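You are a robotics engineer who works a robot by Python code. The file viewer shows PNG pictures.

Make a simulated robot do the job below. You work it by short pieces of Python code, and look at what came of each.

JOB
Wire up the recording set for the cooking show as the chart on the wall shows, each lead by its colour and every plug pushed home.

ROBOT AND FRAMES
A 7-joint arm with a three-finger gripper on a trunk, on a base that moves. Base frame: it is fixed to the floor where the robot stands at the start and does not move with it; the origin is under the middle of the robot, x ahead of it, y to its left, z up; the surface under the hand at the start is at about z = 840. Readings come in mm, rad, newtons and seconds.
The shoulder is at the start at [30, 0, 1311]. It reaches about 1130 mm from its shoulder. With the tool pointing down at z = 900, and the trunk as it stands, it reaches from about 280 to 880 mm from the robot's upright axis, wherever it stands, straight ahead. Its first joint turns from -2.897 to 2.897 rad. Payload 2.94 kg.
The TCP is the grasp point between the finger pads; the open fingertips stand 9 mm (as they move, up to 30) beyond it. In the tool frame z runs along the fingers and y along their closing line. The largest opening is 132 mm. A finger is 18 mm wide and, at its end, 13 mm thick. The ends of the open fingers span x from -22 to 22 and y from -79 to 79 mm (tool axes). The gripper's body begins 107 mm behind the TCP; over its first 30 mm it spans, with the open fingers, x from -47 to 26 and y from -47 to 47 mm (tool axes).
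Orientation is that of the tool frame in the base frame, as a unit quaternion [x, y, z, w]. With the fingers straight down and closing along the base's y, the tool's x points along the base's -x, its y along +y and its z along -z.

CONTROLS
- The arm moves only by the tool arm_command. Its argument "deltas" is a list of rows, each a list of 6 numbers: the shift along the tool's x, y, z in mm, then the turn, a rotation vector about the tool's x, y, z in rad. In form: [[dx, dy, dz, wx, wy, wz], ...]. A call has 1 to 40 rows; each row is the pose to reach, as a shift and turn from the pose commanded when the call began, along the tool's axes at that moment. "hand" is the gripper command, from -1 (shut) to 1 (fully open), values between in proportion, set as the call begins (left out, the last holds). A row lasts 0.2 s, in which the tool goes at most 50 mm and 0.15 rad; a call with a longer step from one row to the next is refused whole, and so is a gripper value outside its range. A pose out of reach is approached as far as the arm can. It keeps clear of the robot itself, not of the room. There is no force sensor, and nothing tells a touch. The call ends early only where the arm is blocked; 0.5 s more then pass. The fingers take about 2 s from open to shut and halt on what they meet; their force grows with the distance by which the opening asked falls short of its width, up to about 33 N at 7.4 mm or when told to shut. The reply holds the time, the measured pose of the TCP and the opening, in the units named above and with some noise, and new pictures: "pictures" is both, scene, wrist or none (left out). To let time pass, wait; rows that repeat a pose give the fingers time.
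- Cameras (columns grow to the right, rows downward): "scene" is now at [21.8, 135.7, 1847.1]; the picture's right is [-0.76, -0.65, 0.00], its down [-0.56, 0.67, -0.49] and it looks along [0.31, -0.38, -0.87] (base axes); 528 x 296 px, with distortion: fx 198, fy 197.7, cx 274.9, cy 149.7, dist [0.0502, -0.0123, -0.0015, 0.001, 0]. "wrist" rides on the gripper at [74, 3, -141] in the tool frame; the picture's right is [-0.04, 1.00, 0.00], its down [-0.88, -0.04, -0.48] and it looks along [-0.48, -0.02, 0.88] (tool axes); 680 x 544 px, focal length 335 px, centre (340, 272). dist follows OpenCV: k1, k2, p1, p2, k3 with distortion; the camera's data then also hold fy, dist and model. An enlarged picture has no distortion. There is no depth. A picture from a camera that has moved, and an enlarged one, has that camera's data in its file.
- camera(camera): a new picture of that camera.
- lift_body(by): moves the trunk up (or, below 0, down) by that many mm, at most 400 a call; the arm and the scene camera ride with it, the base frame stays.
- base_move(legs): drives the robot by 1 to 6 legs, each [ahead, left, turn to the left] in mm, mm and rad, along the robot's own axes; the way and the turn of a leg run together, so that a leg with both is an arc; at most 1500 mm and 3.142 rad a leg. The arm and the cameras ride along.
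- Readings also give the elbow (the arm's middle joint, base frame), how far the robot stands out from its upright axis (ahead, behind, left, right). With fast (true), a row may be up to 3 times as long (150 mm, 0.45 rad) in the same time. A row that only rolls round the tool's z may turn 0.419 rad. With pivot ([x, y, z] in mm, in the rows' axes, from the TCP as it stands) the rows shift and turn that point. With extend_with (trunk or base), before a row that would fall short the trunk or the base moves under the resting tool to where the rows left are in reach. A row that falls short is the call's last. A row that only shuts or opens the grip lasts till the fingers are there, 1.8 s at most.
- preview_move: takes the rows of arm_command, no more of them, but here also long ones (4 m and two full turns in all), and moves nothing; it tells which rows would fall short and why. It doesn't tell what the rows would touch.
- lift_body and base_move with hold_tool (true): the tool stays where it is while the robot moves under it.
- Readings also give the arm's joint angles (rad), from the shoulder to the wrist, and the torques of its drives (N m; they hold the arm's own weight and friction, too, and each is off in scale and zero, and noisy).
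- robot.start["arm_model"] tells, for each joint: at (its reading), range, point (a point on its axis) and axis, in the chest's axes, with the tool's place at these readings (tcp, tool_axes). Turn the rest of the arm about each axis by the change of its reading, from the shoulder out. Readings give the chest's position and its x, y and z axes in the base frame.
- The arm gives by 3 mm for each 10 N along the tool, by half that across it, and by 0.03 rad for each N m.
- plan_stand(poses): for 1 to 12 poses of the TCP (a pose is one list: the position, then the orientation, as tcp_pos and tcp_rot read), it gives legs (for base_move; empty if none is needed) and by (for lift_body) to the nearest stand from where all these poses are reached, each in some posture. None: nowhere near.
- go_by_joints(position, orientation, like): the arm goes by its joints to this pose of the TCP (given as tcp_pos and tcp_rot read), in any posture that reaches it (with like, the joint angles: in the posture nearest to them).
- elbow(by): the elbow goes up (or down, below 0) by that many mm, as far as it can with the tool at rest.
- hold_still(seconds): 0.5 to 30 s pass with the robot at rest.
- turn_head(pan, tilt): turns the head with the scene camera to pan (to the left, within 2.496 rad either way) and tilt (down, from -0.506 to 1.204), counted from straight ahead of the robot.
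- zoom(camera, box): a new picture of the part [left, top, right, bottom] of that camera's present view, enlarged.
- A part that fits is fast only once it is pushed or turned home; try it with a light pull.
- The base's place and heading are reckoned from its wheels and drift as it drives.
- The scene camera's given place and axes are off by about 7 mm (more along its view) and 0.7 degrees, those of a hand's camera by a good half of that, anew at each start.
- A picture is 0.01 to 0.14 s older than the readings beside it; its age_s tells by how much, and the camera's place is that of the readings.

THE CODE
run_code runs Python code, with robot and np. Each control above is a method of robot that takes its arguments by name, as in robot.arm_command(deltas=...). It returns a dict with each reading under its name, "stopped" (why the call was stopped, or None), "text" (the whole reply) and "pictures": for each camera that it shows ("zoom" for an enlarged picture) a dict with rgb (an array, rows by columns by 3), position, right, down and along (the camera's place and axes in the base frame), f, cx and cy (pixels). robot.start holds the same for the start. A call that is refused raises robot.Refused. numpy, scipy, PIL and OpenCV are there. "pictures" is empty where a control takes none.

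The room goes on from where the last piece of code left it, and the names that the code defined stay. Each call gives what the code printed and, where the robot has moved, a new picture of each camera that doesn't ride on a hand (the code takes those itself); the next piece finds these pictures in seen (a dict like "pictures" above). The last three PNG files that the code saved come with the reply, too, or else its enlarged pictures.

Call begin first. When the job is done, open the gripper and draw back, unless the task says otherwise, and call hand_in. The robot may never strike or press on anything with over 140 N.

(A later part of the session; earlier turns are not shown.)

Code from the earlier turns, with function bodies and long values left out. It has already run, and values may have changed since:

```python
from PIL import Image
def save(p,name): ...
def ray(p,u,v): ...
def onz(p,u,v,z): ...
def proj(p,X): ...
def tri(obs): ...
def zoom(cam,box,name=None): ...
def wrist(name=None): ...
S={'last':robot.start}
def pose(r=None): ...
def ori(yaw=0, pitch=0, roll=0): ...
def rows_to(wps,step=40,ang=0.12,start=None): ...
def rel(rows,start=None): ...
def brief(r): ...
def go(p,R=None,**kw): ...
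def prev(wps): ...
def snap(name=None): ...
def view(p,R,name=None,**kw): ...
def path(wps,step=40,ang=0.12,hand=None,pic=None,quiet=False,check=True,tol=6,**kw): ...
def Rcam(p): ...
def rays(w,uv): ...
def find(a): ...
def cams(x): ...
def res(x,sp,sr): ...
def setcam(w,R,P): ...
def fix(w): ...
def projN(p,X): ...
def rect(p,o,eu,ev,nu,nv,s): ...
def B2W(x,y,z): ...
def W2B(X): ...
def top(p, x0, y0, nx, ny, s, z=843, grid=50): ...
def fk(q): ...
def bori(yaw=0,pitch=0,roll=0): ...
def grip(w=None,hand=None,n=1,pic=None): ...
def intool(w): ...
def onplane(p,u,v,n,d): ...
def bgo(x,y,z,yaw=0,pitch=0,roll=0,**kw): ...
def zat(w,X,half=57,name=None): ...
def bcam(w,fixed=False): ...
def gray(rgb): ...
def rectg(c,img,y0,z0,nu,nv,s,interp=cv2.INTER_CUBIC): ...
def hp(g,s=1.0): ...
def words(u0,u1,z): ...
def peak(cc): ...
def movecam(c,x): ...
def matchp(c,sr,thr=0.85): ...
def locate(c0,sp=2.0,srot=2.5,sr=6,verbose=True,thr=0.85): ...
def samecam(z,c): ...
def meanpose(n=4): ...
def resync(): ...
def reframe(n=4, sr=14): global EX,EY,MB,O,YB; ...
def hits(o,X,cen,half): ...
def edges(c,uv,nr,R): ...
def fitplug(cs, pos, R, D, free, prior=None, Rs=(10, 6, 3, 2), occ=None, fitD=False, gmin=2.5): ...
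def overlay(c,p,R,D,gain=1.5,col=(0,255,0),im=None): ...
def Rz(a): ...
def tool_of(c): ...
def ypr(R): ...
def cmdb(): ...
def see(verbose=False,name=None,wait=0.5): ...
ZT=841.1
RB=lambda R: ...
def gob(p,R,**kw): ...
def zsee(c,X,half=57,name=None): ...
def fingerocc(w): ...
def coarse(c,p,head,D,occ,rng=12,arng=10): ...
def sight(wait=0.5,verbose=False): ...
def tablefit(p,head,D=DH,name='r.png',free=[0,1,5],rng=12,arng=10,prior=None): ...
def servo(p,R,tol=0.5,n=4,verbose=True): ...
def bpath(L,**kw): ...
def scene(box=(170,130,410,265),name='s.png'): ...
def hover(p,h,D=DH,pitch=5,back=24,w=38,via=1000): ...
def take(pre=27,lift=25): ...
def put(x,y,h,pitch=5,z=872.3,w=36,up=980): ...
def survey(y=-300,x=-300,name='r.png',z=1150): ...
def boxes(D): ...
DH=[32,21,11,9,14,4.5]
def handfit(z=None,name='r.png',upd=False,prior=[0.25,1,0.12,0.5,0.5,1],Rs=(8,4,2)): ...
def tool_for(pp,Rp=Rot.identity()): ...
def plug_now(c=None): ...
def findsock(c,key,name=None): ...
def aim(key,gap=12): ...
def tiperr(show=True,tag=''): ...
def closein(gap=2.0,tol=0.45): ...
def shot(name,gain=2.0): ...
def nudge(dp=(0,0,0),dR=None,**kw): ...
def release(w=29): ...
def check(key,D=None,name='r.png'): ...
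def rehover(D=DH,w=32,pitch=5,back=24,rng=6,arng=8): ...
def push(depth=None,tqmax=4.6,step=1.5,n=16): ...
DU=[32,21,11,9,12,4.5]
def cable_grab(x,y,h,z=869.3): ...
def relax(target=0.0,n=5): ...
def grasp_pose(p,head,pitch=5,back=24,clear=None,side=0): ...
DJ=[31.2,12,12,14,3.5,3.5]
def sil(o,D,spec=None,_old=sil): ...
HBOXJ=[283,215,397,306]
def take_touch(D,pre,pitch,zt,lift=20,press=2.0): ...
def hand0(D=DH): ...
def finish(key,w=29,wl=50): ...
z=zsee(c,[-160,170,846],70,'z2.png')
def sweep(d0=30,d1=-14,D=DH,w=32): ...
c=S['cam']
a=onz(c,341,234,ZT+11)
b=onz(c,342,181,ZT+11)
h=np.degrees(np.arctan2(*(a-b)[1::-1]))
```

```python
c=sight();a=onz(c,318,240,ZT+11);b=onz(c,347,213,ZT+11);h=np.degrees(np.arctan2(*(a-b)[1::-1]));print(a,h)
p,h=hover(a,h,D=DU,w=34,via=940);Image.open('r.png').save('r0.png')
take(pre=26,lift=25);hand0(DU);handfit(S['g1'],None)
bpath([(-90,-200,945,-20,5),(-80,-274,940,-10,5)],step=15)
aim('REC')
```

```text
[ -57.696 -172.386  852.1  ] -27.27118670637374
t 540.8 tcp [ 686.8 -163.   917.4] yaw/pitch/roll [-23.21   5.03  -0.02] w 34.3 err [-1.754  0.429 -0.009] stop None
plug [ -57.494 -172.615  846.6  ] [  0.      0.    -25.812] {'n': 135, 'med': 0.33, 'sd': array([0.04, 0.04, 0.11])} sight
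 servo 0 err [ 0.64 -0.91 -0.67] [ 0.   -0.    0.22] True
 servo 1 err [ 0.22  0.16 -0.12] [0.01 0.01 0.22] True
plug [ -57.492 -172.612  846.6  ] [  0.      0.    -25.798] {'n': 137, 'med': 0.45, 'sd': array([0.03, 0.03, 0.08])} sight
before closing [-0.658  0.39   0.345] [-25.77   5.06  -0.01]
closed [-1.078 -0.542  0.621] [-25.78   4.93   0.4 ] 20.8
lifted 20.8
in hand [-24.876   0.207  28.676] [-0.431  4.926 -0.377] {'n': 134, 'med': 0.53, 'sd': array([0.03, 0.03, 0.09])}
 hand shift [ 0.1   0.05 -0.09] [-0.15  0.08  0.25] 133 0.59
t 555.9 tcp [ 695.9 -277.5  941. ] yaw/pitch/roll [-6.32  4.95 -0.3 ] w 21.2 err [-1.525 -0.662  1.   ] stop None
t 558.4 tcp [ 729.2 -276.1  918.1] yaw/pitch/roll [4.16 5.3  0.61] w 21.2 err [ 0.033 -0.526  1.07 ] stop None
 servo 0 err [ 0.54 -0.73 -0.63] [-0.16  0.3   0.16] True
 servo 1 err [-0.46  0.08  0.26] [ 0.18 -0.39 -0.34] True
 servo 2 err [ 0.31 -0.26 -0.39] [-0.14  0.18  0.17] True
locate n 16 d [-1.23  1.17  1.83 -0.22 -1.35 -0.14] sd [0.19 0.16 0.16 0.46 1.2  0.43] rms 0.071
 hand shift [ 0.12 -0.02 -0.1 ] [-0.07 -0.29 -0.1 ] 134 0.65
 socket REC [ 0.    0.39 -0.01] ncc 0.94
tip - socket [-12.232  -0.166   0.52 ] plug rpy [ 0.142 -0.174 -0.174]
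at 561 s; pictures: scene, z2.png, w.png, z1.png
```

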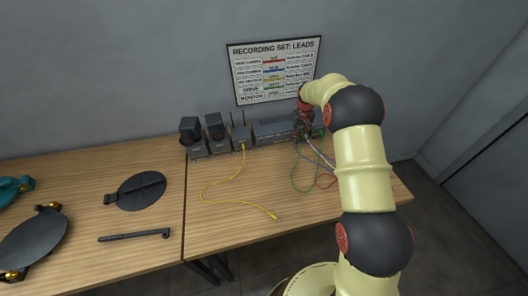

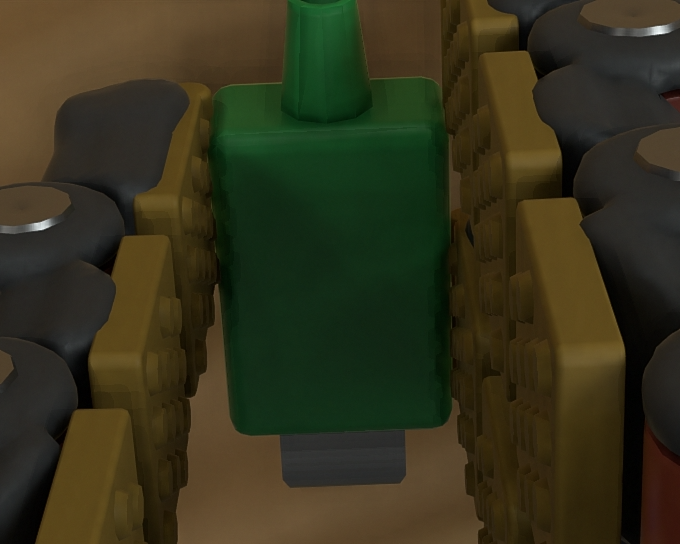

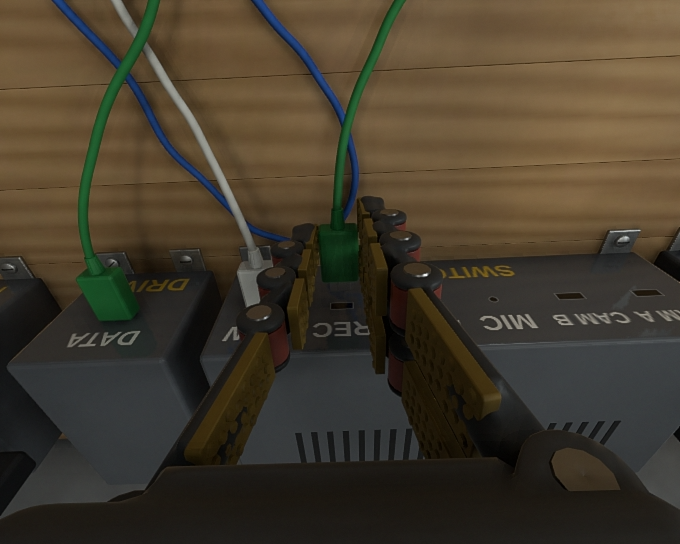

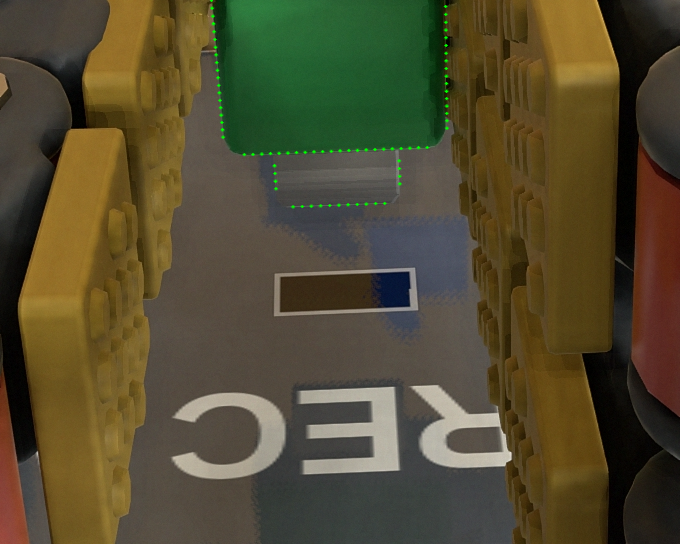

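```python
handfit(name=None,upd=True);S['sock']=S['sock']+[0,0,-0.35]
closein();e=push();handfit(name=None);shot('z2.png')
```

```text
hand shift [ 0.13 -0.02 -0.11] [-0.06 -0.26 -0.12] 135 0.66
 tip [-12.09  -0.16   0.81] rpy [ 0.07 -0.44 -0.3 ] cmd [ -48.02 -275.55  916.58] w 21.2 fix True tq [-0.32, -32.55, -24.86, -12.99, 0.22, 0.01, 0.02]
 tip [-2.17  0.16 -0.23] rpy [ 0.12 -0.44 -0.25] cmd [ -37.93 -275.39  915.76] w 21.2 fix True tq [-0.06, -32.71, -24.65, -12.97, 0.16, -0.08, 0.1]
 tip [0.03 0.02 0.16] rpy [ 0.12 -0.45 -0.25] cmd [ -36.43 -275.39  915.76] w 21.2 fix True tq [0.23, -32.52, -24.92, -12.65, 0.2, 0.01, 0.0]
 tip [ 0.72 -0.63  0.18] rpy [ 0.14 -0.37 -0.22] cmd [ -34.93 -275.39  915.76] w 21.2 fix True tq [0.08, -34.34, -25.53, -13.75, 0.14, -0.38, 0.04]
 tip [ 1.71 -0.59  0.18] rpy [ 0.11 -0.26 -0.26] cmd [ -33.43 -275.39  915.76] w 21.2 fix True tq [-0.56, -34.2, -25.97, -14.09, 0.46, -1.0, 0.02]
 tip [ 2.47 -0.51  0.17] rpy [ 0.14 -0.16 -0.22] cmd [ -31.93 -275.39  915.76] w 21.2 fix True tq [-0.72, -33.72, -26.67, -14.92, 0.35, -1.49, 0.08]
 tip [ 3.44 -0.27  0.15] rpy [ 0.19 -0.14 -0.18] cmd [ -30.43 -275.39  915.76] w 21.2 fix True tq [-0.35, -32.53, -26.3, -14.86, 0.25, -2.15, 0.08]
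 tip [ 4.01 -0.24  0.14] rpy [ 0.18  0.   -0.19] cmd [ -28.93 -275.39  915.76] w 21.2 fix True tq [-1.21, -32.68, -26.3, -16.06, 0.38, -2.59, 0.09]
 tip [ 4.49 -0.24  0.14] rpy [ 0.2   0.22 -0.16] cmd [ -27.43 -275.39  915.76] w 21.2 fix True tq [-0.95, -34.82, -27.73, -16.93, 0.39, -3.11, 0.11]
 tip [ 5.31 -0.21  0.14] rpy [ 0.15  0.38 -0.21] cmd [ -25.93 -275.39  915.76] w 21.2 fix True tq [-1.75, -34.55, -28.75, -18.05, 0.66, -3.86, 0.08]
 tip [ 8.69 -0.2   0.13] rpy [ 0.14  0.16 -0.22] cmd [ -24.43 -275.39  915.76] w 21.2 fix True tq [-1.71, -35.34, -28.02, -16.15, 0.63, -2.88, 0.04]
 tip [ 9.24 -0.16  0.12] rpy [ 0.11  0.22 -0.23] cmd [ -22.93 -275.39  915.76] w 21.2 fix True tq [-2.09, -34.1, -27.89, -17.19, 0.8, -3.33, 0.05]
 tip [ 9.26 -0.16  0.08] rpy [ 0.13  0.4  -0.18] cmd [ -21.43 -275.39  915.76] w 21.2 fix True tq [-2.52, -33.18, -28.38, -18.57, 0.9, -4.37, 0.1]
 hand shift [ 0.19 -0.04 -0.05] [ 0.   -0.23 -0.09] 119 0.57
at 574 s; pictures: scene, z2.png
```

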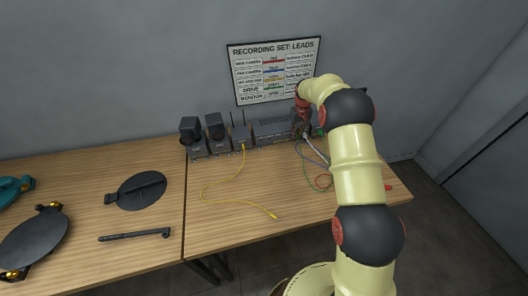

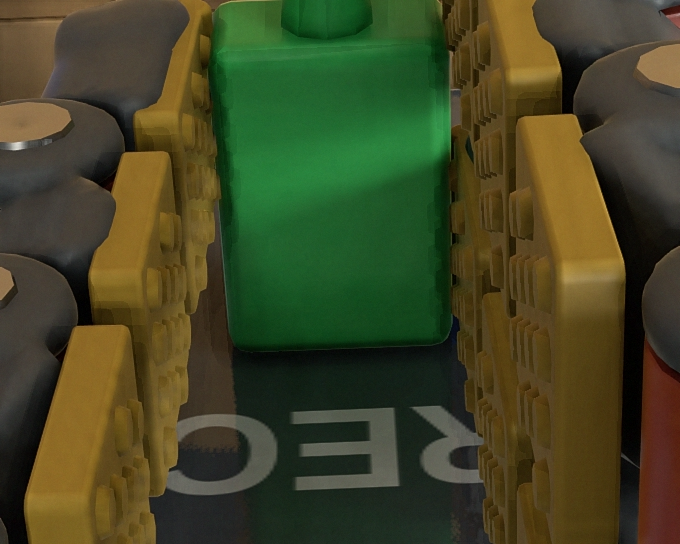

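```python
finish('REC',28,44)
bpath([(-110,-274,1020,0,5)],quiet=True);c=survey(-230,-330,z=1230);save(c,'w.png')
```

```text
relax tip [ 9.28 -0.15  0.12] rpy [ 0.13  0.07 -0.17] cmd [ -24.43 -275.39  915.76] w 21.2 fix True tq [-1.04, -35.32, -27.85, -16.21, 0.57, -2.48, 0.06]
relax tip [ 9.3  -0.17  0.16] rpy [ 0.16 -0.32 -0.16] cmd [ -27.16 -275.39  915.76] w 21.2 fix True tq [0.54, -35.4, -26.2, -13.5, 0.01, -0.57, 0.09]
relax tip [ 9.29 -0.19  0.19] rpy [ 0.15 -0.54 -0.16] cmd [ -27.79 -275.39  915.76] w 21.2 fix True tq [1.15, -34.93, -24.69, -11.86, -0.14, 0.5, 0.04]
relax tip [ 9.29 -0.19  0.19] rpy [ 0.15 -0.56 -0.17] cmd [ -27.24 -275.39  915.76] w 21.2 fix True tq [0.77, -34.83, -24.72, -12.49, -0.15, 0.58, 0.06]
relax tip [ 9.29 -0.19  0.16] rpy [ 0.09 -0.4  -0.26] cmd [ -26.6  -275.39  915.76] w 21.2 fix True tq [-0.64, -34.15, -25.73, -13.66, 0.35, -0.11, 0.07]
pull tip [ 9.28 -0.19  0.18] rpy [ 0.12 -0.54 -0.22] cmd [ -28.1  -275.39  915.76] w 21.2 fix True tq [-0.15, -34.55, -24.75, -11.78, 0.03, 0.65, 0.02]
 tip [ 9.28 -0.18  0.17] rpy [ 0.12 -0.26 -0.25] cmd [ -25.6  -275.39  915.76] w 21.2 fix True tq [-0.41, -34.05, -26.55, -14.61, 0.34, -0.83, 0.02]
relax tip [ 9.28 -0.18  0.17] rpy [ 0.08 -0.31 -0.28] cmd [ -26.51 -275.39  915.76] w 21.2 fix True tq [-1.06, -35.15, -26.06, -13.59, 0.46, -0.6, 0.04]
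relax tip [ 9.28 -0.18  0.17] rpy [ 0.07 -0.32 -0.29] cmd [ -27.17 -275.39  915.76] w 21.2 fix True tq [-1.79, -35.11, -26.16, -13.31, 0.51, -0.5, 0.0]
relax tip [ 9.28 -0.19  0.17] rpy [ 0.12 -0.51 -0.23] cmd [ -27.72 -275.39  915.76] w 21.2 fix True tq [0.2, -34.9, -24.63, -12.16, 0.06, 0.57, -0.03]
relax tip [ 9.27 -0.19  0.17] rpy [ 0.09 -0.4  -0.28] cmd [ -27.1  -275.39  915.76] w 21.2 fix True tq [-0.78, -33.83, -25.64, -13.44, 0.3, 0.06, 0.09]
REC body front at [0.16 0.23 0.  ] [ 0.    0.   -0.34] {'n': 118, 'med': 0.4, 'sd': array([0.04, 0.04, 0.13])}
at 597 s; pictures: scene, z1.png, r.png, w.png
```

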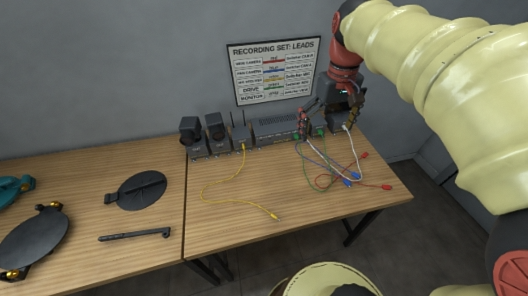

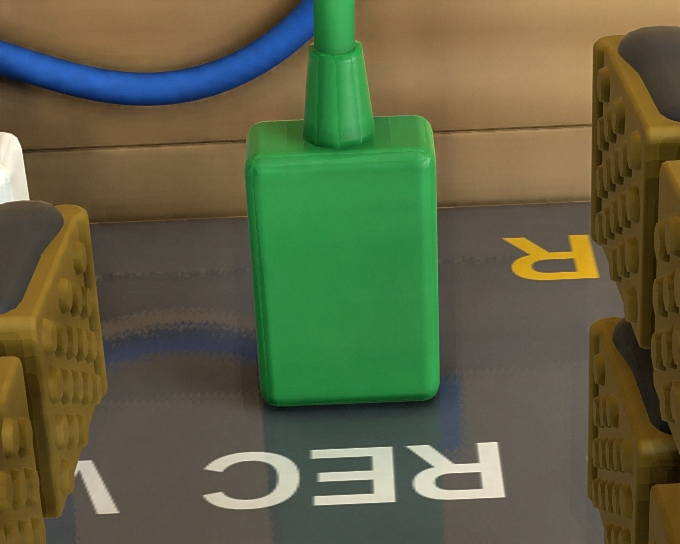

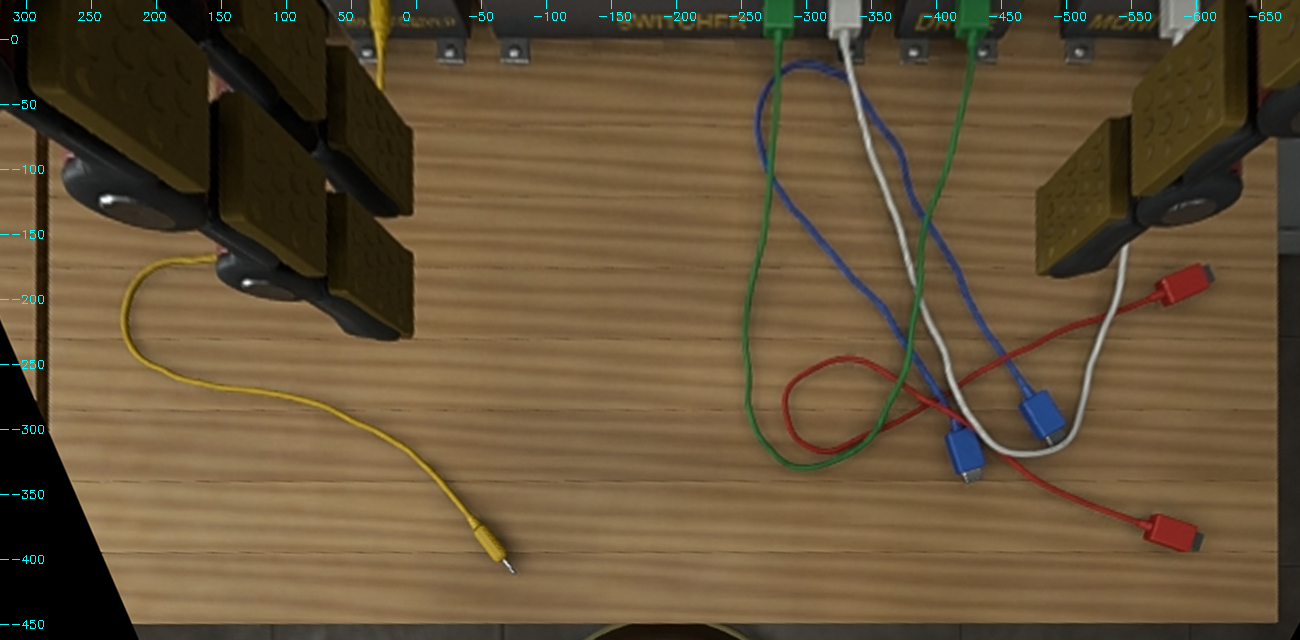

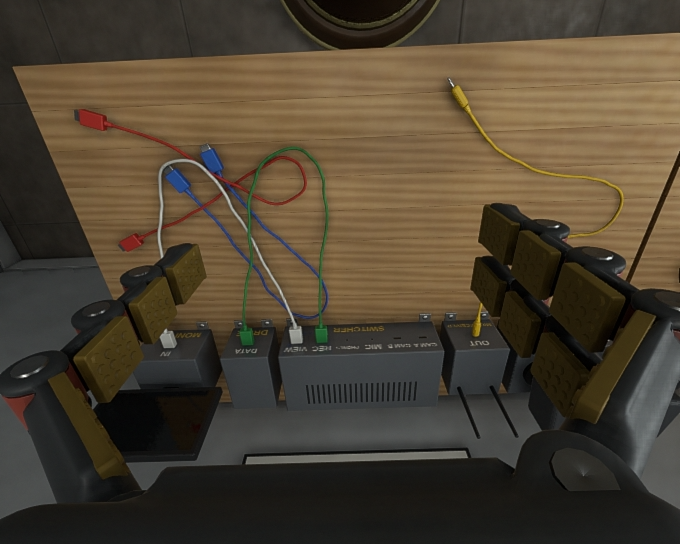

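```python
a=onz(c,454.5,86,ZT+6);b=onz(c,466,107,ZT+6);h=np.degrees(np.arctan2(*(a-b)[1::-1]));print(a,h)
S['clear']=0.3;HBOX=HBOXJ
bpath([(-330,-100,1050,-60,2)],quiet=True)
p,h=hover(a,h,D=DJ,pitch=2,w=28,via=980)
```

```text
[-400.448  -66.576  847.1  ] -144.08344828005826
t 605.5 tcp [382.9 -75.6 917.5] yaw/pitch/roll [-140.37    2.07    0.35] w 28.3 err [-0.086 -0.189  1.85 ] stop None
plug [-400.067  -69.167  847.1  ] [   0.       0.    -141.851] {'n': 129, 'med': 0.43, 'sd': array([0.06, 0.05, 0.12])} readings
 servo 0 err [ 1.53 -0.39 -1.58] [-0.21  0.1  -0.02] False
 servo 1 err [-1.15 -0.71  1.54] [-0.04  0.15  0.09] False
 servo 2 err [ 0.71  0.95 -0.45] [-0.27  0.09  0.15] False
plug [-401.342  -69.947  847.1  ] [   0.       0.    -141.911] {'n': 129, 'med': 0.31, 'sd': array([0.04, 0.04, 0.07])} readings
at 610 s; pictures: scene, r.png, w.png
```

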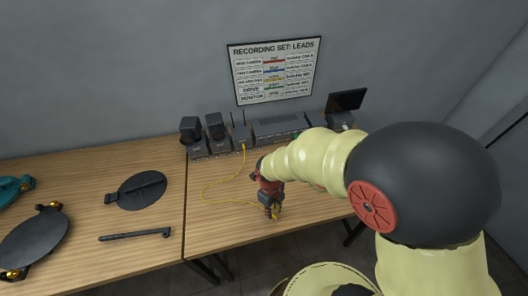

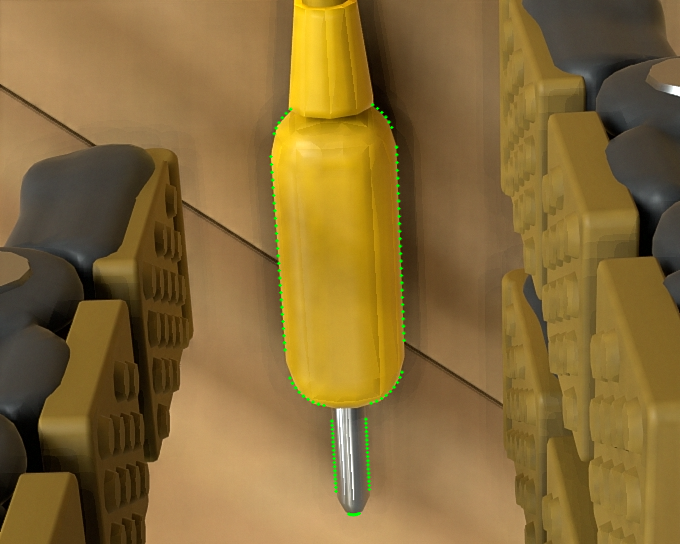

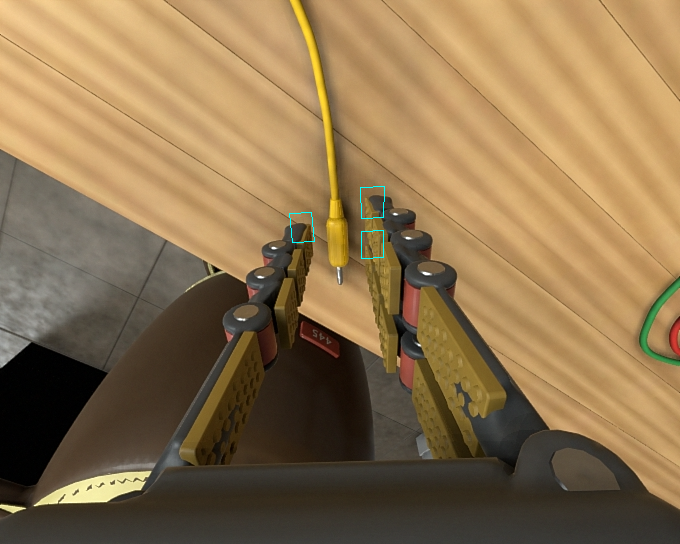

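```python
take_touch(DJ,17,2,27.5);hand0(DJ);handfit(S['g1'],None)
bpath([(-350,-80,950,-130,2),(-250,-150,980,-85,2),(-150,-185,960,-40,2),(-85,-182,910,-5,2)],step=18,ang=0.08)
bgo(-75,-182,877,0,2,step=10);pm,Rm=tool_of(sight());nudge([0,0,871.5-pm[2]])
for i in range(4):
    nudge([0,0,-1]);pm,Rm=tool_of(sight());print(cmdb()[0][2].round(2),pm,ypr(Rm),plug_now()[0],S['last']['joint torques'][1:6])
nudge([0,0,25],step=8);sight();handfit(name='r.png')
aim('MIC')
```

```text
plug [-401.549  -69.206  847.1  ] [   0.      0.   -141.77] {'n': 129, 'med': 0.45, 'sd': array([0.05, 0.04, 0.08])} readings
at 6 above [-0.822 -0.505  5.243]
pressed [ 0.815 -0.711 -0.372] [  0.78 -14.39 -16.85  -8.14  -0.07   0.38  -0.02]
closed [ 1.149 -0.978 -0.696] [-141.87    2.33    0.38] 12.1 False
lifted 12.1
in hand [-25.207   0.366  23.298] [-0.38   2.329 -0.055] {'n': 129, 'med': 0.56, 'sd': array([0.03, 0.03, 0.09])}
 hand shift [-0.03 -0.03 -0.01] [-0.04 -0.28 -0.02] 129 0.55
t 624.7 tcp [ 685.7 -184.8  911.6] yaw/pitch/roll [-0.92  2.18 -0.21] w 12.1 err [-0.559  0.582  1.6  ] stop None
t 626.0 tcp [ 696.6 -183.4  878.5] yaw/pitch/roll [ 3.66  2.06 -0.3 ] w 12.1 err [0.363 1.31  1.5  ] stop None
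868.87 [ -75.551 -181.438  871.142] [-0.11  2.14 -0.12] [ -49.492 -181.171  848.801] [-31.24, -23.82, -12.15, 0.09, 0.07]
867.87 [ -75.793 -181.295  869.595] [-0.11  2.12 -0.11] [ -49.74  -181.025  847.245] [-31.81, -24.28, -12.23, 0.17, 0.06]
866.87 [ -75.777 -181.258  869.42 ] [-0.12  2.17 -0.11] [ -49.703 -180.991  847.094] [-30.6, -22.96, -11.44, 0.13, 0.11]
865.87 [ -75.782 -181.233  869.366] [-0.12  2.21 -0.09] [ -49.695 -180.957  847.057] [-28.56, -22.14, -10.81, 0.17, -0.02]
 hand shift [-0.09 -0.3  -0.02] [-0.03 -0.34 -0.76] 129 0.58
t 634.6 tcp [ 719.8 -183.7  914.4] yaw/pitch/roll [3.68 2.19 0.39] w 12.1 err [0.691 0.31  1.549] stop None
 servo 0 err [ 0.26 -0.49 -1.67] [ 0.06 -0.16  0.17] True
 servo 1 err [0.65 0.31 0.07] [ 0.07 -0.15  0.17] True
 servo 2 err [-0.22  0.45 -0.14] [ 0.06 -0.17  0.17] True
 servo 3 err [-0.46 -0.65 -0.33] [ 0.06 -0.16  0.17] True
locate n 14 d [-0.34  0.74  1.36  0.66 -0.71  0.02] sd [0.19 0.11 0.15 0.31 1.18 0.3 ] rms 0.023
 hand shift [ 0.02 -0.16 -0.01] [-0.03 -0.16 -0.45] 127 0.42
 socket MIC [0.   0.24 0.01] ncc 0.77
tip - socket [-11.609   0.268   0.211] plug rpy [-0.056  0.165 -0.172]
at 638 s; pictures: scene, r.png, w.png, z1.png
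```

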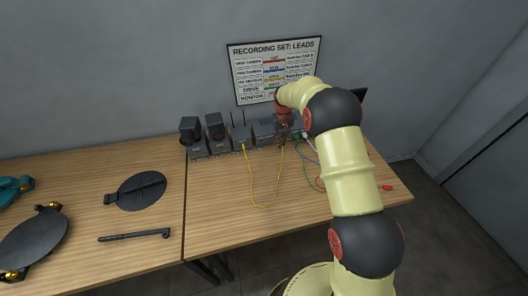

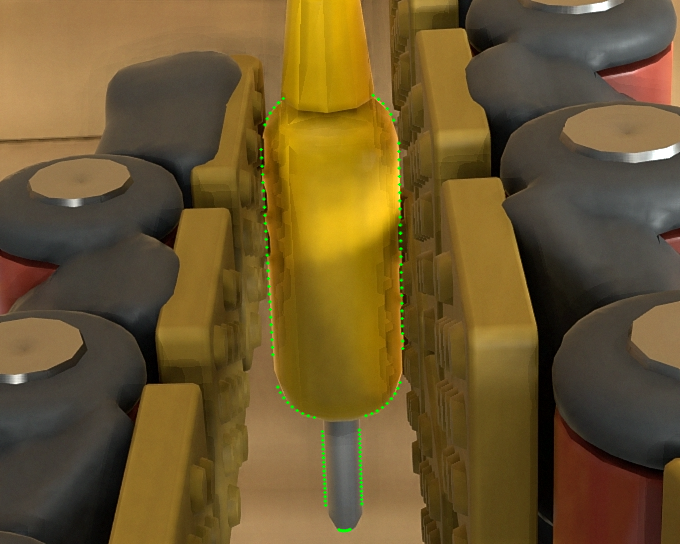

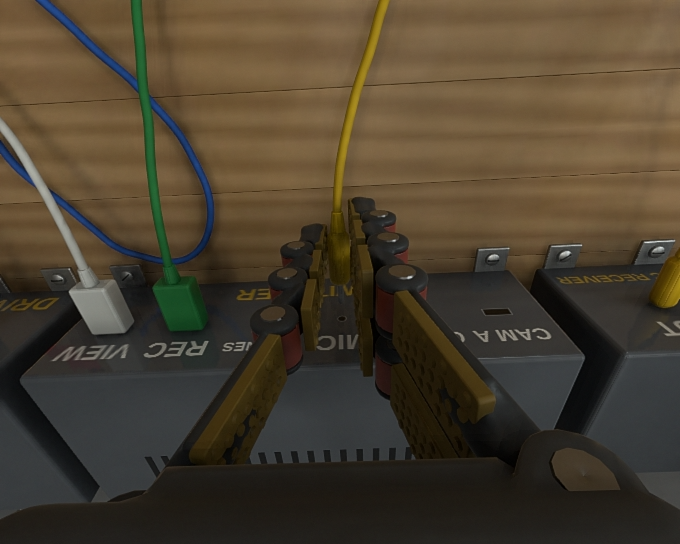

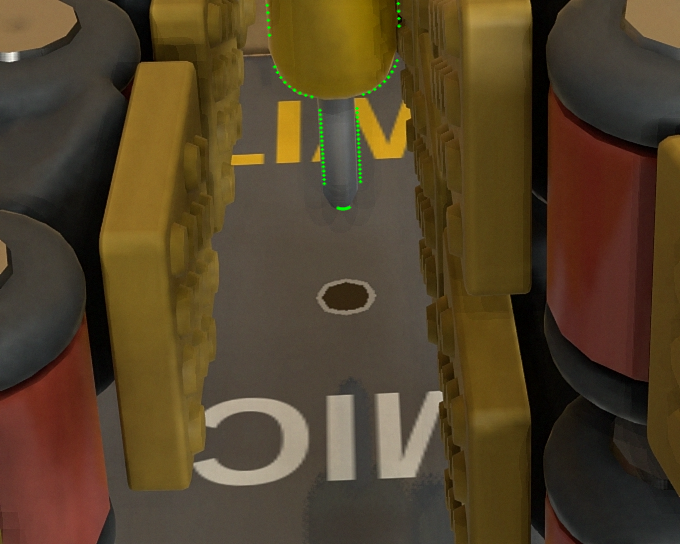

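```python
handfit(name=None,upd=True)
closein(tol=0.4);e=push(n=20);handfit(name=None);shot('z2.png')
```

```text
hand shift [ 0.02 -0.15 -0.01] [-0.03 -0.13 -0.44] 127 0.44
 tip [-11.61   0.03   0.21] rpy [-0.09  0.04 -0.61] cmd [ -51.57 -182.79  911.13] w 12.1 fix True tq [-0.24, -32.51, -24.45, -12.37, 0.13, 0.01, 0.05]
 tip [-2.29 -0.13  0.4 ] rpy [-0.08  0.03 -0.6 ] cmd [ -41.95 -182.82  910.92] w 12.1 fix True tq [-0.43, -32.93, -25.05, -13.1, 0.11, 0.08, 0.05]
 tip [-2.33  0.01 -0.46] rpy [-0.09  0.03 -0.61] cmd [ -41.95 -182.73  910.64] w 12.1 fix True tq [0.01, -33.19, -24.77, -12.66, 0.12, 0.02, 0.05]
 tip [-2.3   0.02 -0.46] rpy [-0.09  0.03 -0.61] cmd [ -41.95 -182.74  910.96] w 12.1 fix True tq [-0.11, -33.3, -24.68, -12.63, 0.16, 0.06, 0.06]
 tip [-2.35  0.16  0.68] rpy [-0.09  0.04 -0.61] cmd [ -41.95 -182.75  911.28] w 12.1 fix True tq [-0.39, -33.15, -24.43, -12.65, 0.12, -0.05, 0.05]
 tip [-0.54 -0.08 -1.02] rpy [-0.09  0.01 -0.61] cmd [ -40.45 -182.86  910.8 ] w 12.1 fix True tq [-0.59, -32.67, -25.07, -12.94, 0.11, 0.1, 0.04]
 tip [ 0.76 -0.24 -0.67] rpy [-0.08  0.01 -0.61] cmd [ -38.95 -182.86  910.8 ] w 12.1 fix True tq [-0.07, -33.27, -24.38, -12.96, 0.14, -0.13, 0.02]
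 tip [ 1.4  -0.25 -0.19] rpy [-0.07  0.04 -0.59] cmd [ -37.45 -182.86  910.8 ] w 12.1 fix True tq [0.32, -32.93, -24.89, -12.54, 0.07, -0.33, 0.04]
 tip [ 3.27 -0.02  0.27] rpy [-0.08  0.01 -0.59] cmd [ -35.95 -182.86  910.8 ] w 12.1 fix True tq [-0.25, -32.27, -24.99, -12.98, 0.14, -0.68, 0.03]
 tip [ 4.   -0.04  0.25] rpy [-0.05  0.06 -0.55] cmd [ -34.45 -182.86  910.8 ] w 12.1 fix True tq [0.3, -31.76, -24.47, -13.82, -0.01, -1.03, 0.04]
 tip [ 5.36 -0.03  0.24] rpy [-0.07  0.11 -0.58] cmd [ -32.95 -182.86  910.8 ] w 12.1 fix True tq [-0.05, -31.74, -24.42, -12.62, 0.06, -0.95, 0.1]
 tip [ 6.89 -0.01  0.26] rpy [-0.13  0.08 -0.66] cmd [ -31.45 -182.86  910.8 ] w 12.1 fix True tq [-1.06, -32.16, -24.12, -13.22, 0.31, -0.9, 0.03]
 tip [ 7.88 -0.03  0.28] rpy [-0.11  0.2  -0.63] cmd [ -29.95 -182.86  910.8 ] w 12.1 fix True tq [-0.76, -32.13, -25.46, -14.72, 0.28, -1.85, 0.0]
 tip [ 8.45 -0.03  0.26] rpy [-0.1   0.35 -0.62] cmd [ -28.45 -182.86  910.8 ] w 12.1 fix True tq [-0.59, -33.11, -26.19, -15.51, 0.31, -2.46, 0.02]
 tip [ 9.18 -0.04  0.26] rpy [-0.08  0.45 -0.59] cmd [ -26.95 -182.86  910.8 ] w 12.1 fix True tq [-0.16, -32.74, -27.24, -16.64, 0.18, -3.14, 0.01]
 tip [11.74 -0.06  0.23] rpy [-0.06  0.39 -0.56] cmd [ -25.45 -182.86  910.8 ] w 12.1 fix True tq [0.2, -33.06, -25.65, -15.26, 0.12, -2.76, 0.06]
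 tip [13.31 -0.07  0.23] rpy [-0.08  0.24 -0.59] cmd [ -23.95 -182.86  910.8 ] w 12.1 fix True tq [-0.09, -31.6, -25.3, -14.99, 0.08, -2.66, 0.02]
 tip [13.73 -0.07  0.21] rpy [-0.08  0.42 -0.57] cmd [ -22.45 -182.86  910.8 ] w 12.1 fix True tq [-0.64, -32.46, -26.61, -15.98, 0.21, -3.23, 0.03]
 tip [13.74 -0.07  0.18] rpy [-0.07  0.62 -0.52] cmd [ -20.95 -182.86  910.8 ] w 12.1 fix True tq [-0.42, -32.2, -27.73, -17.4, 0.21, -4.2, 0.03]
 hand shift [ 0.02 -0.07  0.  ] [-0.03  0.04 -0.13] 83 0.49
at 657 s; pictures: scene, z2.png
```

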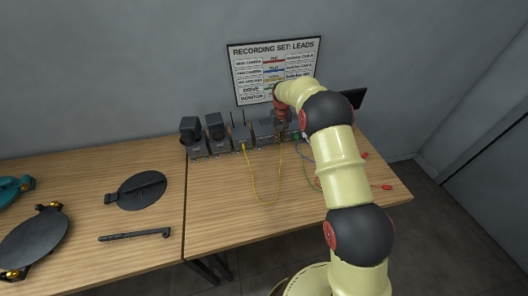

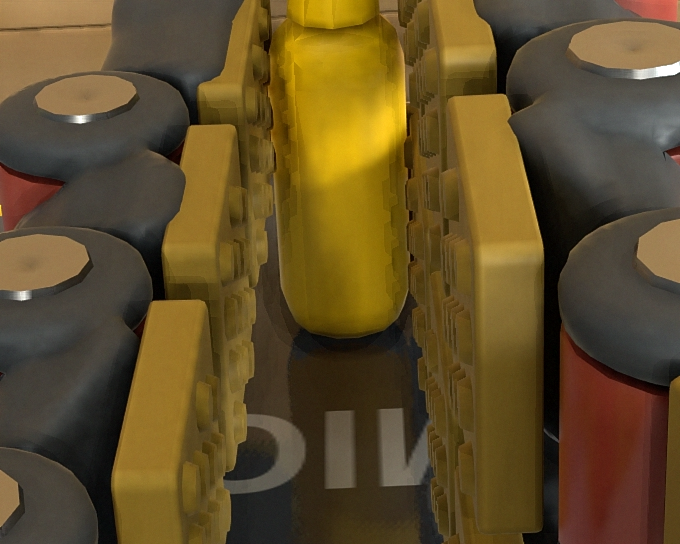

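```python
finish('MIC',20,40)
bpath([(-110,-182,1020,0,5),(-300,-380,1030,0,0)],quiet=True);grip(hand=1);c=sight();save(c,'w.png');z=zsee(c,[-290,-390,846],130,'z2.png')
```

```text
relax tip [13.74 -0.07  0.21] rpy [-0.1   0.33 -0.58] cmd [ -23.95 -182.86  910.8 ] w 12.1 fix True tq [-1.09, -33.5, -25.85, -15.06, 0.31, -2.36, 0.07]
relax tip [13.74 -0.08  0.23] rpy [-0.09 -0.01 -0.57] cmd [ -26.55 -182.86  910.8 ] w 12.1 fix True tq [0.05, -33.13, -23.99, -12.66, 0.23, -0.64, 0.05]
relax tip [13.73 -0.09  0.26] rpy [-0.12 -0.16 -0.6 ] cmd [ -27.25 -182.86  910.8 ] w 12.1 fix True tq [-0.86, -33.15, -23.2, -10.59, 0.27, 0.79, 0.03]
relax tip [13.73 -0.09  0.25] rpy [-0.11 -0.11 -0.59] cmd [ -26.39 -182.86  910.8 ] w 12.1 fix True tq [-0.17, -32.29, -23.51, -11.89, 0.31, 0.29, -0.01]
pull tip [13.72 -0.09  0.26] rpy [-0.04 -0.21 -0.54] cmd [ -27.89 -182.86  910.8 ] w 12.1 fix True tq [-1.15, -32.13, -22.12, -10.68, 0.26, 0.9, 0.1]
 tip [13.71 -0.08  0.26] rpy [-0.1  -0.18 -0.54] cmd [ -25.39 -182.86  910.8 ] w 12.1 fix True tq [-0.13, -31.84, -23.93, -12.84, 0.18, -0.5, 0.02]
relax tip [13.71 -0.09  0.26] rpy [-0.09 -0.16 -0.53] cmd [ -25.94 -182.86  910.8 ] w 12.1 fix True tq [-0.21, -31.84, -24.22, -12.74, 0.18, -0.7, 0.05]
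relax tip [13.71 -0.09  0.26] rpy [-0.1  -0.21 -0.54] cmd [ -26.71 -182.86  910.8 ] w 12.1 fix True tq [-0.51, -32.68, -23.72, -12.07, 0.22, -0.15, 0.0]
MIC body front at [-0.23  0.31  0.  ] [ 0.    0.   -0.34] {'n': 84, 'med': 0.38, 'sd': array([0.07, 0.05, 0.18])}
at 675 s; pictures: scene, z1.png, w.png, z2.png
```

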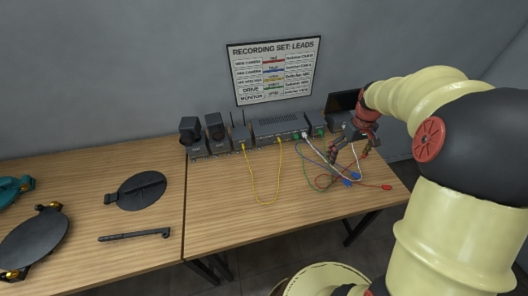

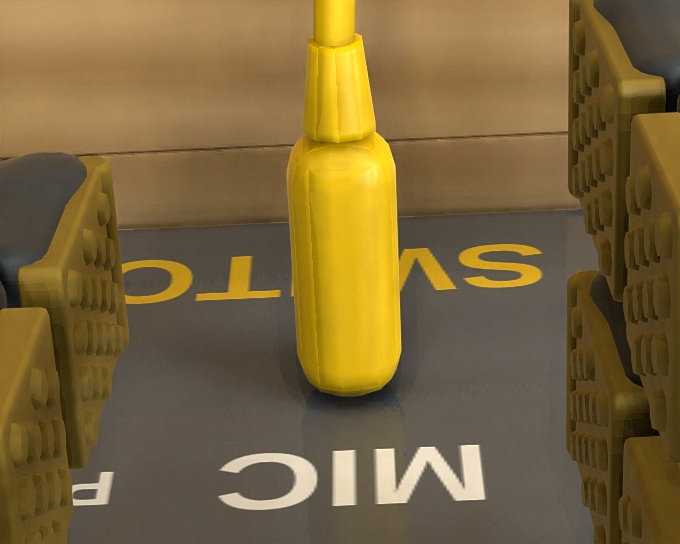

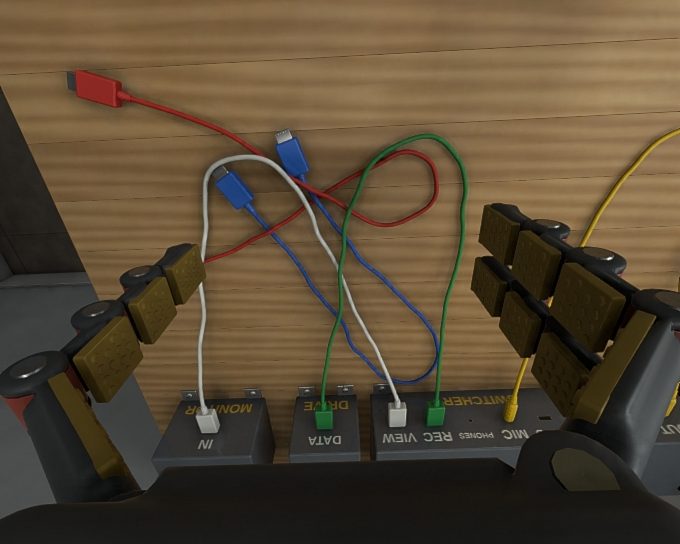

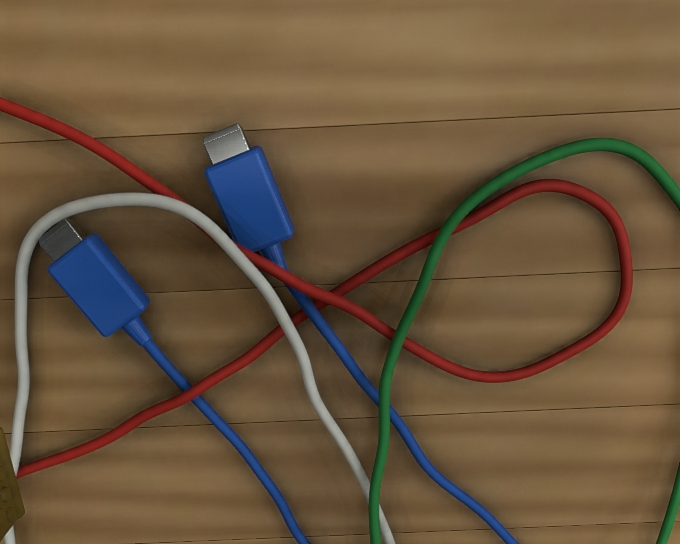

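```python
S['clear']=1.0;HBOX=[283,210,397,301]
a=onz(c,79,81,ZT+11);b=onz(c,119,93,ZT+11);h=np.degrees(np.arctan2(*(a-b)[1::-1]));print(a,h)
p,h=hover(a,h,D=DH,w=34)
```

```text
[-385.895 -587.759  852.1  ] -108.74688579846185
t 681.4 tcp [ 421.5 -585.2  917.7] yaw/pitch/roll [-105.03    4.7     0.29] w 34.0 err [ 1.404 -0.365  0.291] stop None
plug [-385.99  -594.466  846.6  ] [   0.       0.    -108.497] {'n': 140, 'med': 0.23, 'sd': array([0.03, 0.04, 0.1 ])} readings
 servo 0 err [2.04 0.58 0.64] [ 0.04  0.13 -0.22] False
 servo 1 err [-0.74 -0.42  0.33] [ 0.11  0.1  -0.12] False
 servo 2 err [ 1.03  0.01 -0.28] [ 0.12  0.1  -0.16] False
plug [-386.36 -594.02  846.6 ] [   0.       0.    -108.544] {'n': 140, 'med': 0.3, 'sd': array([0.02, 0.03, 0.08])} readings
at 686 s; pictures: scene, r.png, w.png
```

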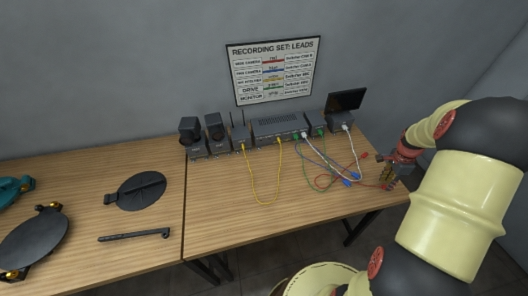

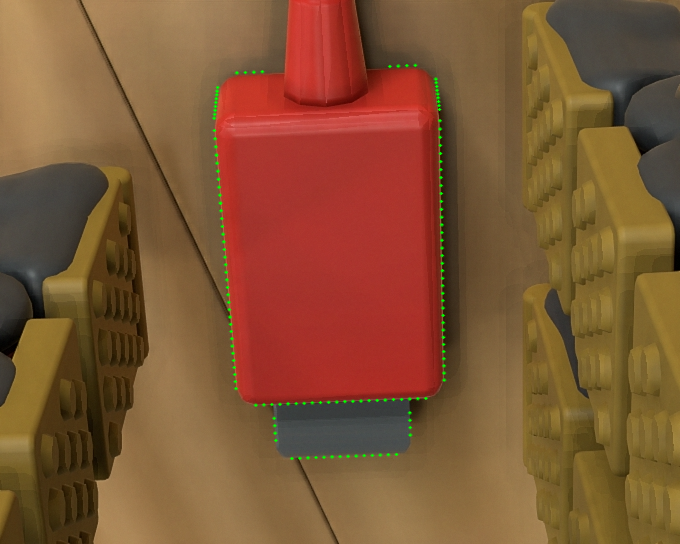

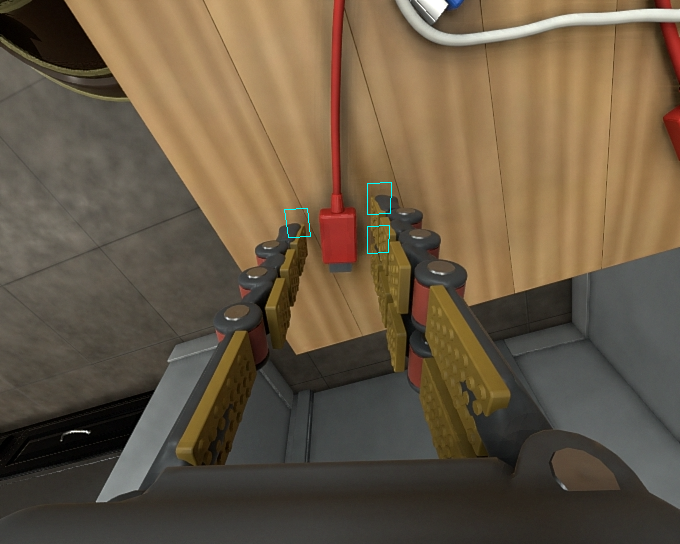

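```python
take_touch(DH,26,5,28.4,press=1.5);hand0(DH);handfit(S['g1'],None)
bpath([(-405,-530,950,-95,5),(-420,-450,990,-60,5),(-415,-360,1000,-10,5),(-405,-260,990,40,5)],step=14,ang=0.08);w=snap('w.png');scene((230,130,440,248))
```

```text
plug [-385.535 -592.874  846.6  ] [   0.       0.    -108.632] {'n': 128, 'med': 1.26, 'sd': array([0.04, 0.03, 0.12])} readings
at 6 above [ 0.007 -2.072  4.658]
pressed [-1.568  2.636  0.454] [ -0.55 -25.11 -21.82 -10.72  -0.05   0.06  -0.01]
closed [ 0.321  0.009 -0.139] [-108.63    4.72   -0.15] 21.1 False
lifted 21.1
in hand [-25.256   0.347  26.88 ] [ 0.118  4.725 -0.33 ] {'n': 137, 'med': 0.72, 'sd': array([0.03, 0.03, 0.09])}
 hand shift [-0.02 -0.02 -0.08] [0.15 0.68 0.48] 136 0.93
t 702.2 tcp [ 373.3 -284.8  989.5] yaw/pitch/roll [43.75  5.11  0.42] w 21.1 err [ 1.081 -0.108 -0.5  ] stop None
at 702 s; pictures: scene, z2.png, w.png, s.png
```

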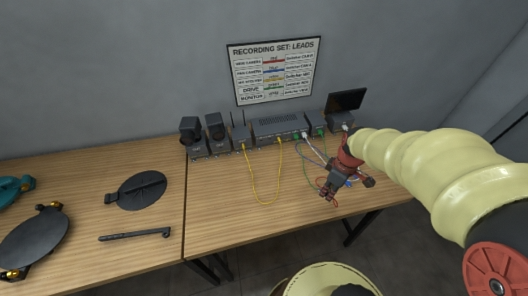

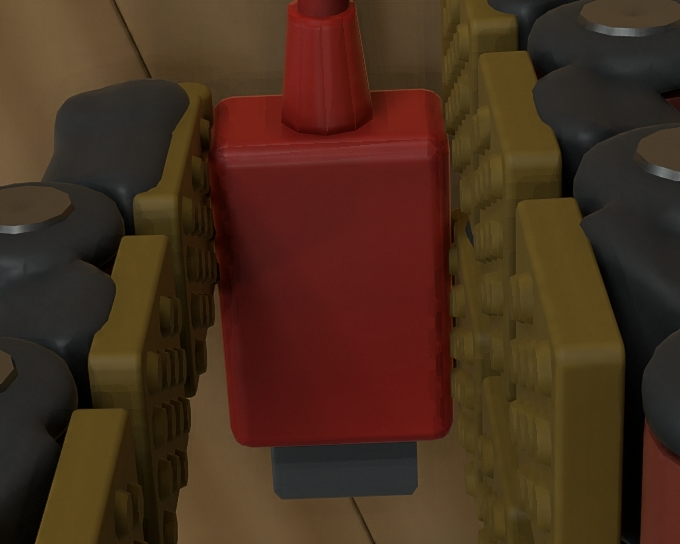

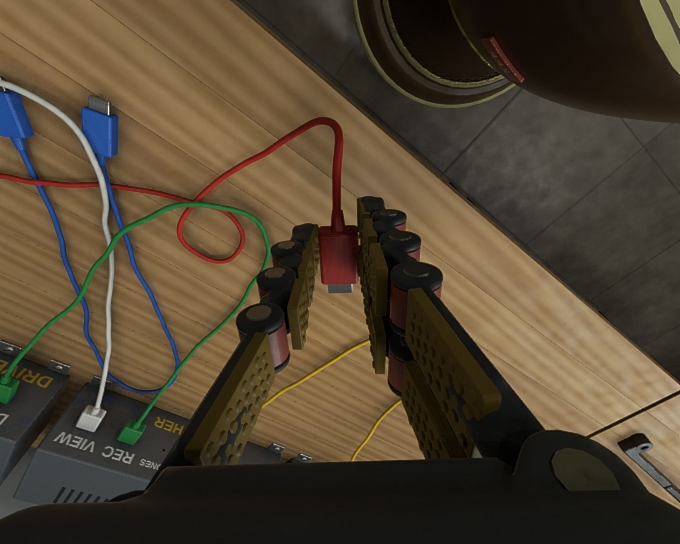

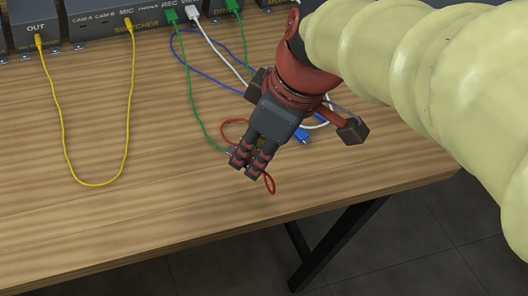

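```python
for L in [(-405,-180,960,75,5),(-400,-90,940,92,5),(-400,0,930,95,5)]:
    r=bpath([L],step=14,ang=0.08);print(r['joint torques'])
w=snap('w.png');scene((230,130,440,248))
```

```text
t 704.3 tcp [ 367.8 -204.4  961.8] yaw/pitch/roll [78.63  5.03  0.18] w 21.1 err [0.953 0.472 1.8  ] stop None
[0.07, -9.98, -16.29, -11.02, 0.35, 0.29, 0.0]
t 706.3 tcp [ 366.9 -115.4  941. ] yaw/pitch/roll [95.93  5.36  0.05] w 21.1 err [ 1.107 -0.66   1.   ] stop None
[0.12, -10.9, -16.48, -10.17, 0.27, 0.07, 0.05]
t 708.5 tcp [359.1 -25.1 929.9] yaw/pitch/roll [98.68  5.03 -0.06] w 21.1 err [-0.65  -0.157 -0.1  ] stop None
[-0.36, -12.49, -17.44, -10.13, 0.27, 0.02, -0.05]
at 708 s; pictures: scene, w.png, s.png
```

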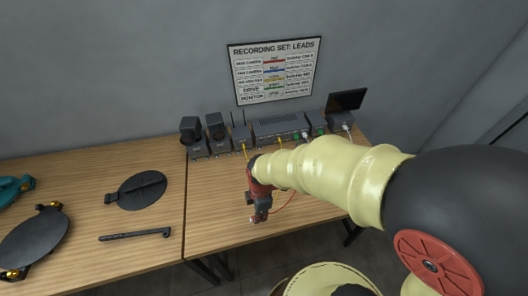

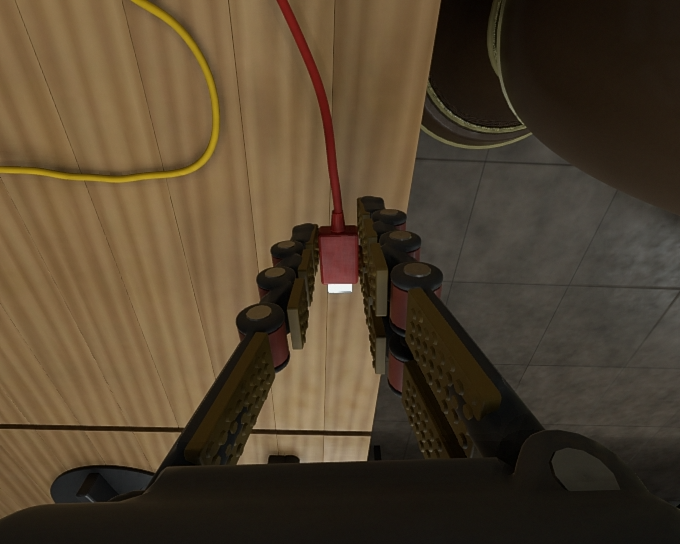

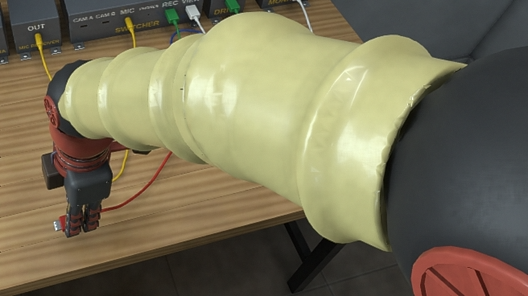

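```python
def pull(L,step=12):
    for l in L:
        r=bpath([l],step=step,ang=0.08,quiet=True);tq=r['joint torques'];print(l,tq[4:],np.round(r['joint angles'],2))
        if np.hypot(tq[4],tq[5])>1.2:print('TENSION');return False
    return True
pull([(-398,50,930,95,5),(-395,100,930,95,5),(-392,150,930,95,5)])
scene((230,130,440,248));w=snap('w.png')
```

```text
(-398, 50, 930, 95, 5) [0.34, 0.01, 0.06] [-0.55 -0.22  0.63  2.    0.12  0.7  -1.27]
(-395, 100, 930, 95, 5) [0.42, -0.06, 0.0] [-0.65 -0.16  0.62  1.93  0.12  0.7  -1.16]
(-392, 150, 930, 95, 5) [0.21, 0.0, 0.05] [-0.74 -0.09  0.61  1.86  0.11  0.72 -1.06]
at 713 s; pictures: scene, s.png, w.png
```

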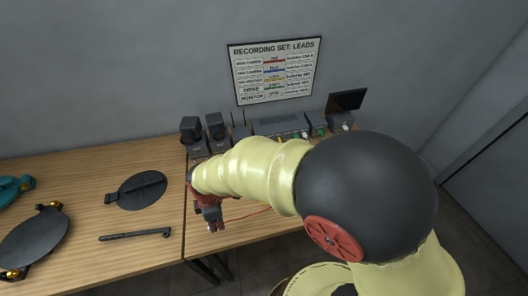

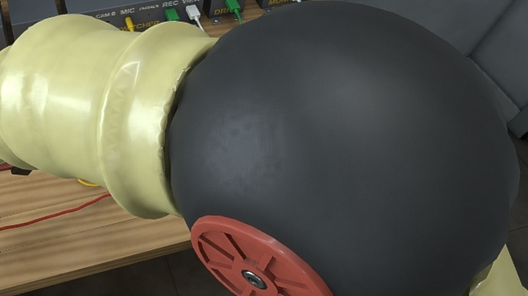

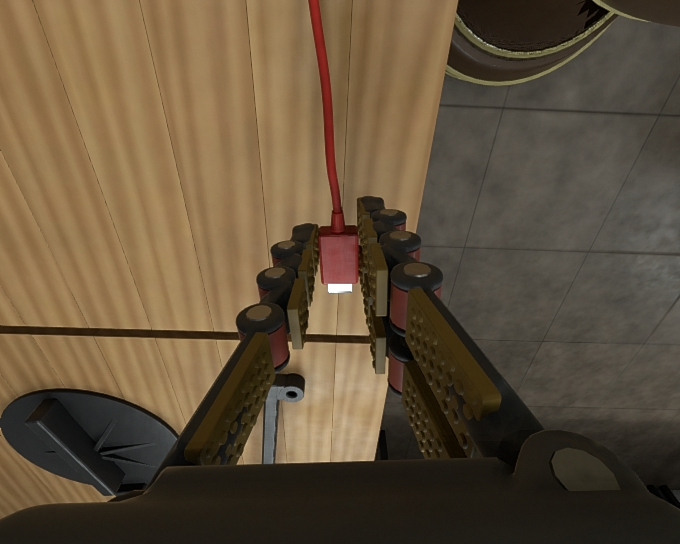

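```python
put(-380,150,92,z=871.5,up=1000)
bpath([(-330,-100,1060,30,0),(-310,-380,1060,0,0)],quiet=True);grip(hand=1);c=sight();save(c,'w.png');z=zsee(c,[-290,-400,846],130,'z2.png')
```

```text
put err [-0.279 -0.759  0.965]
at 728 s; pictures: scene, w.png, z2.png
```

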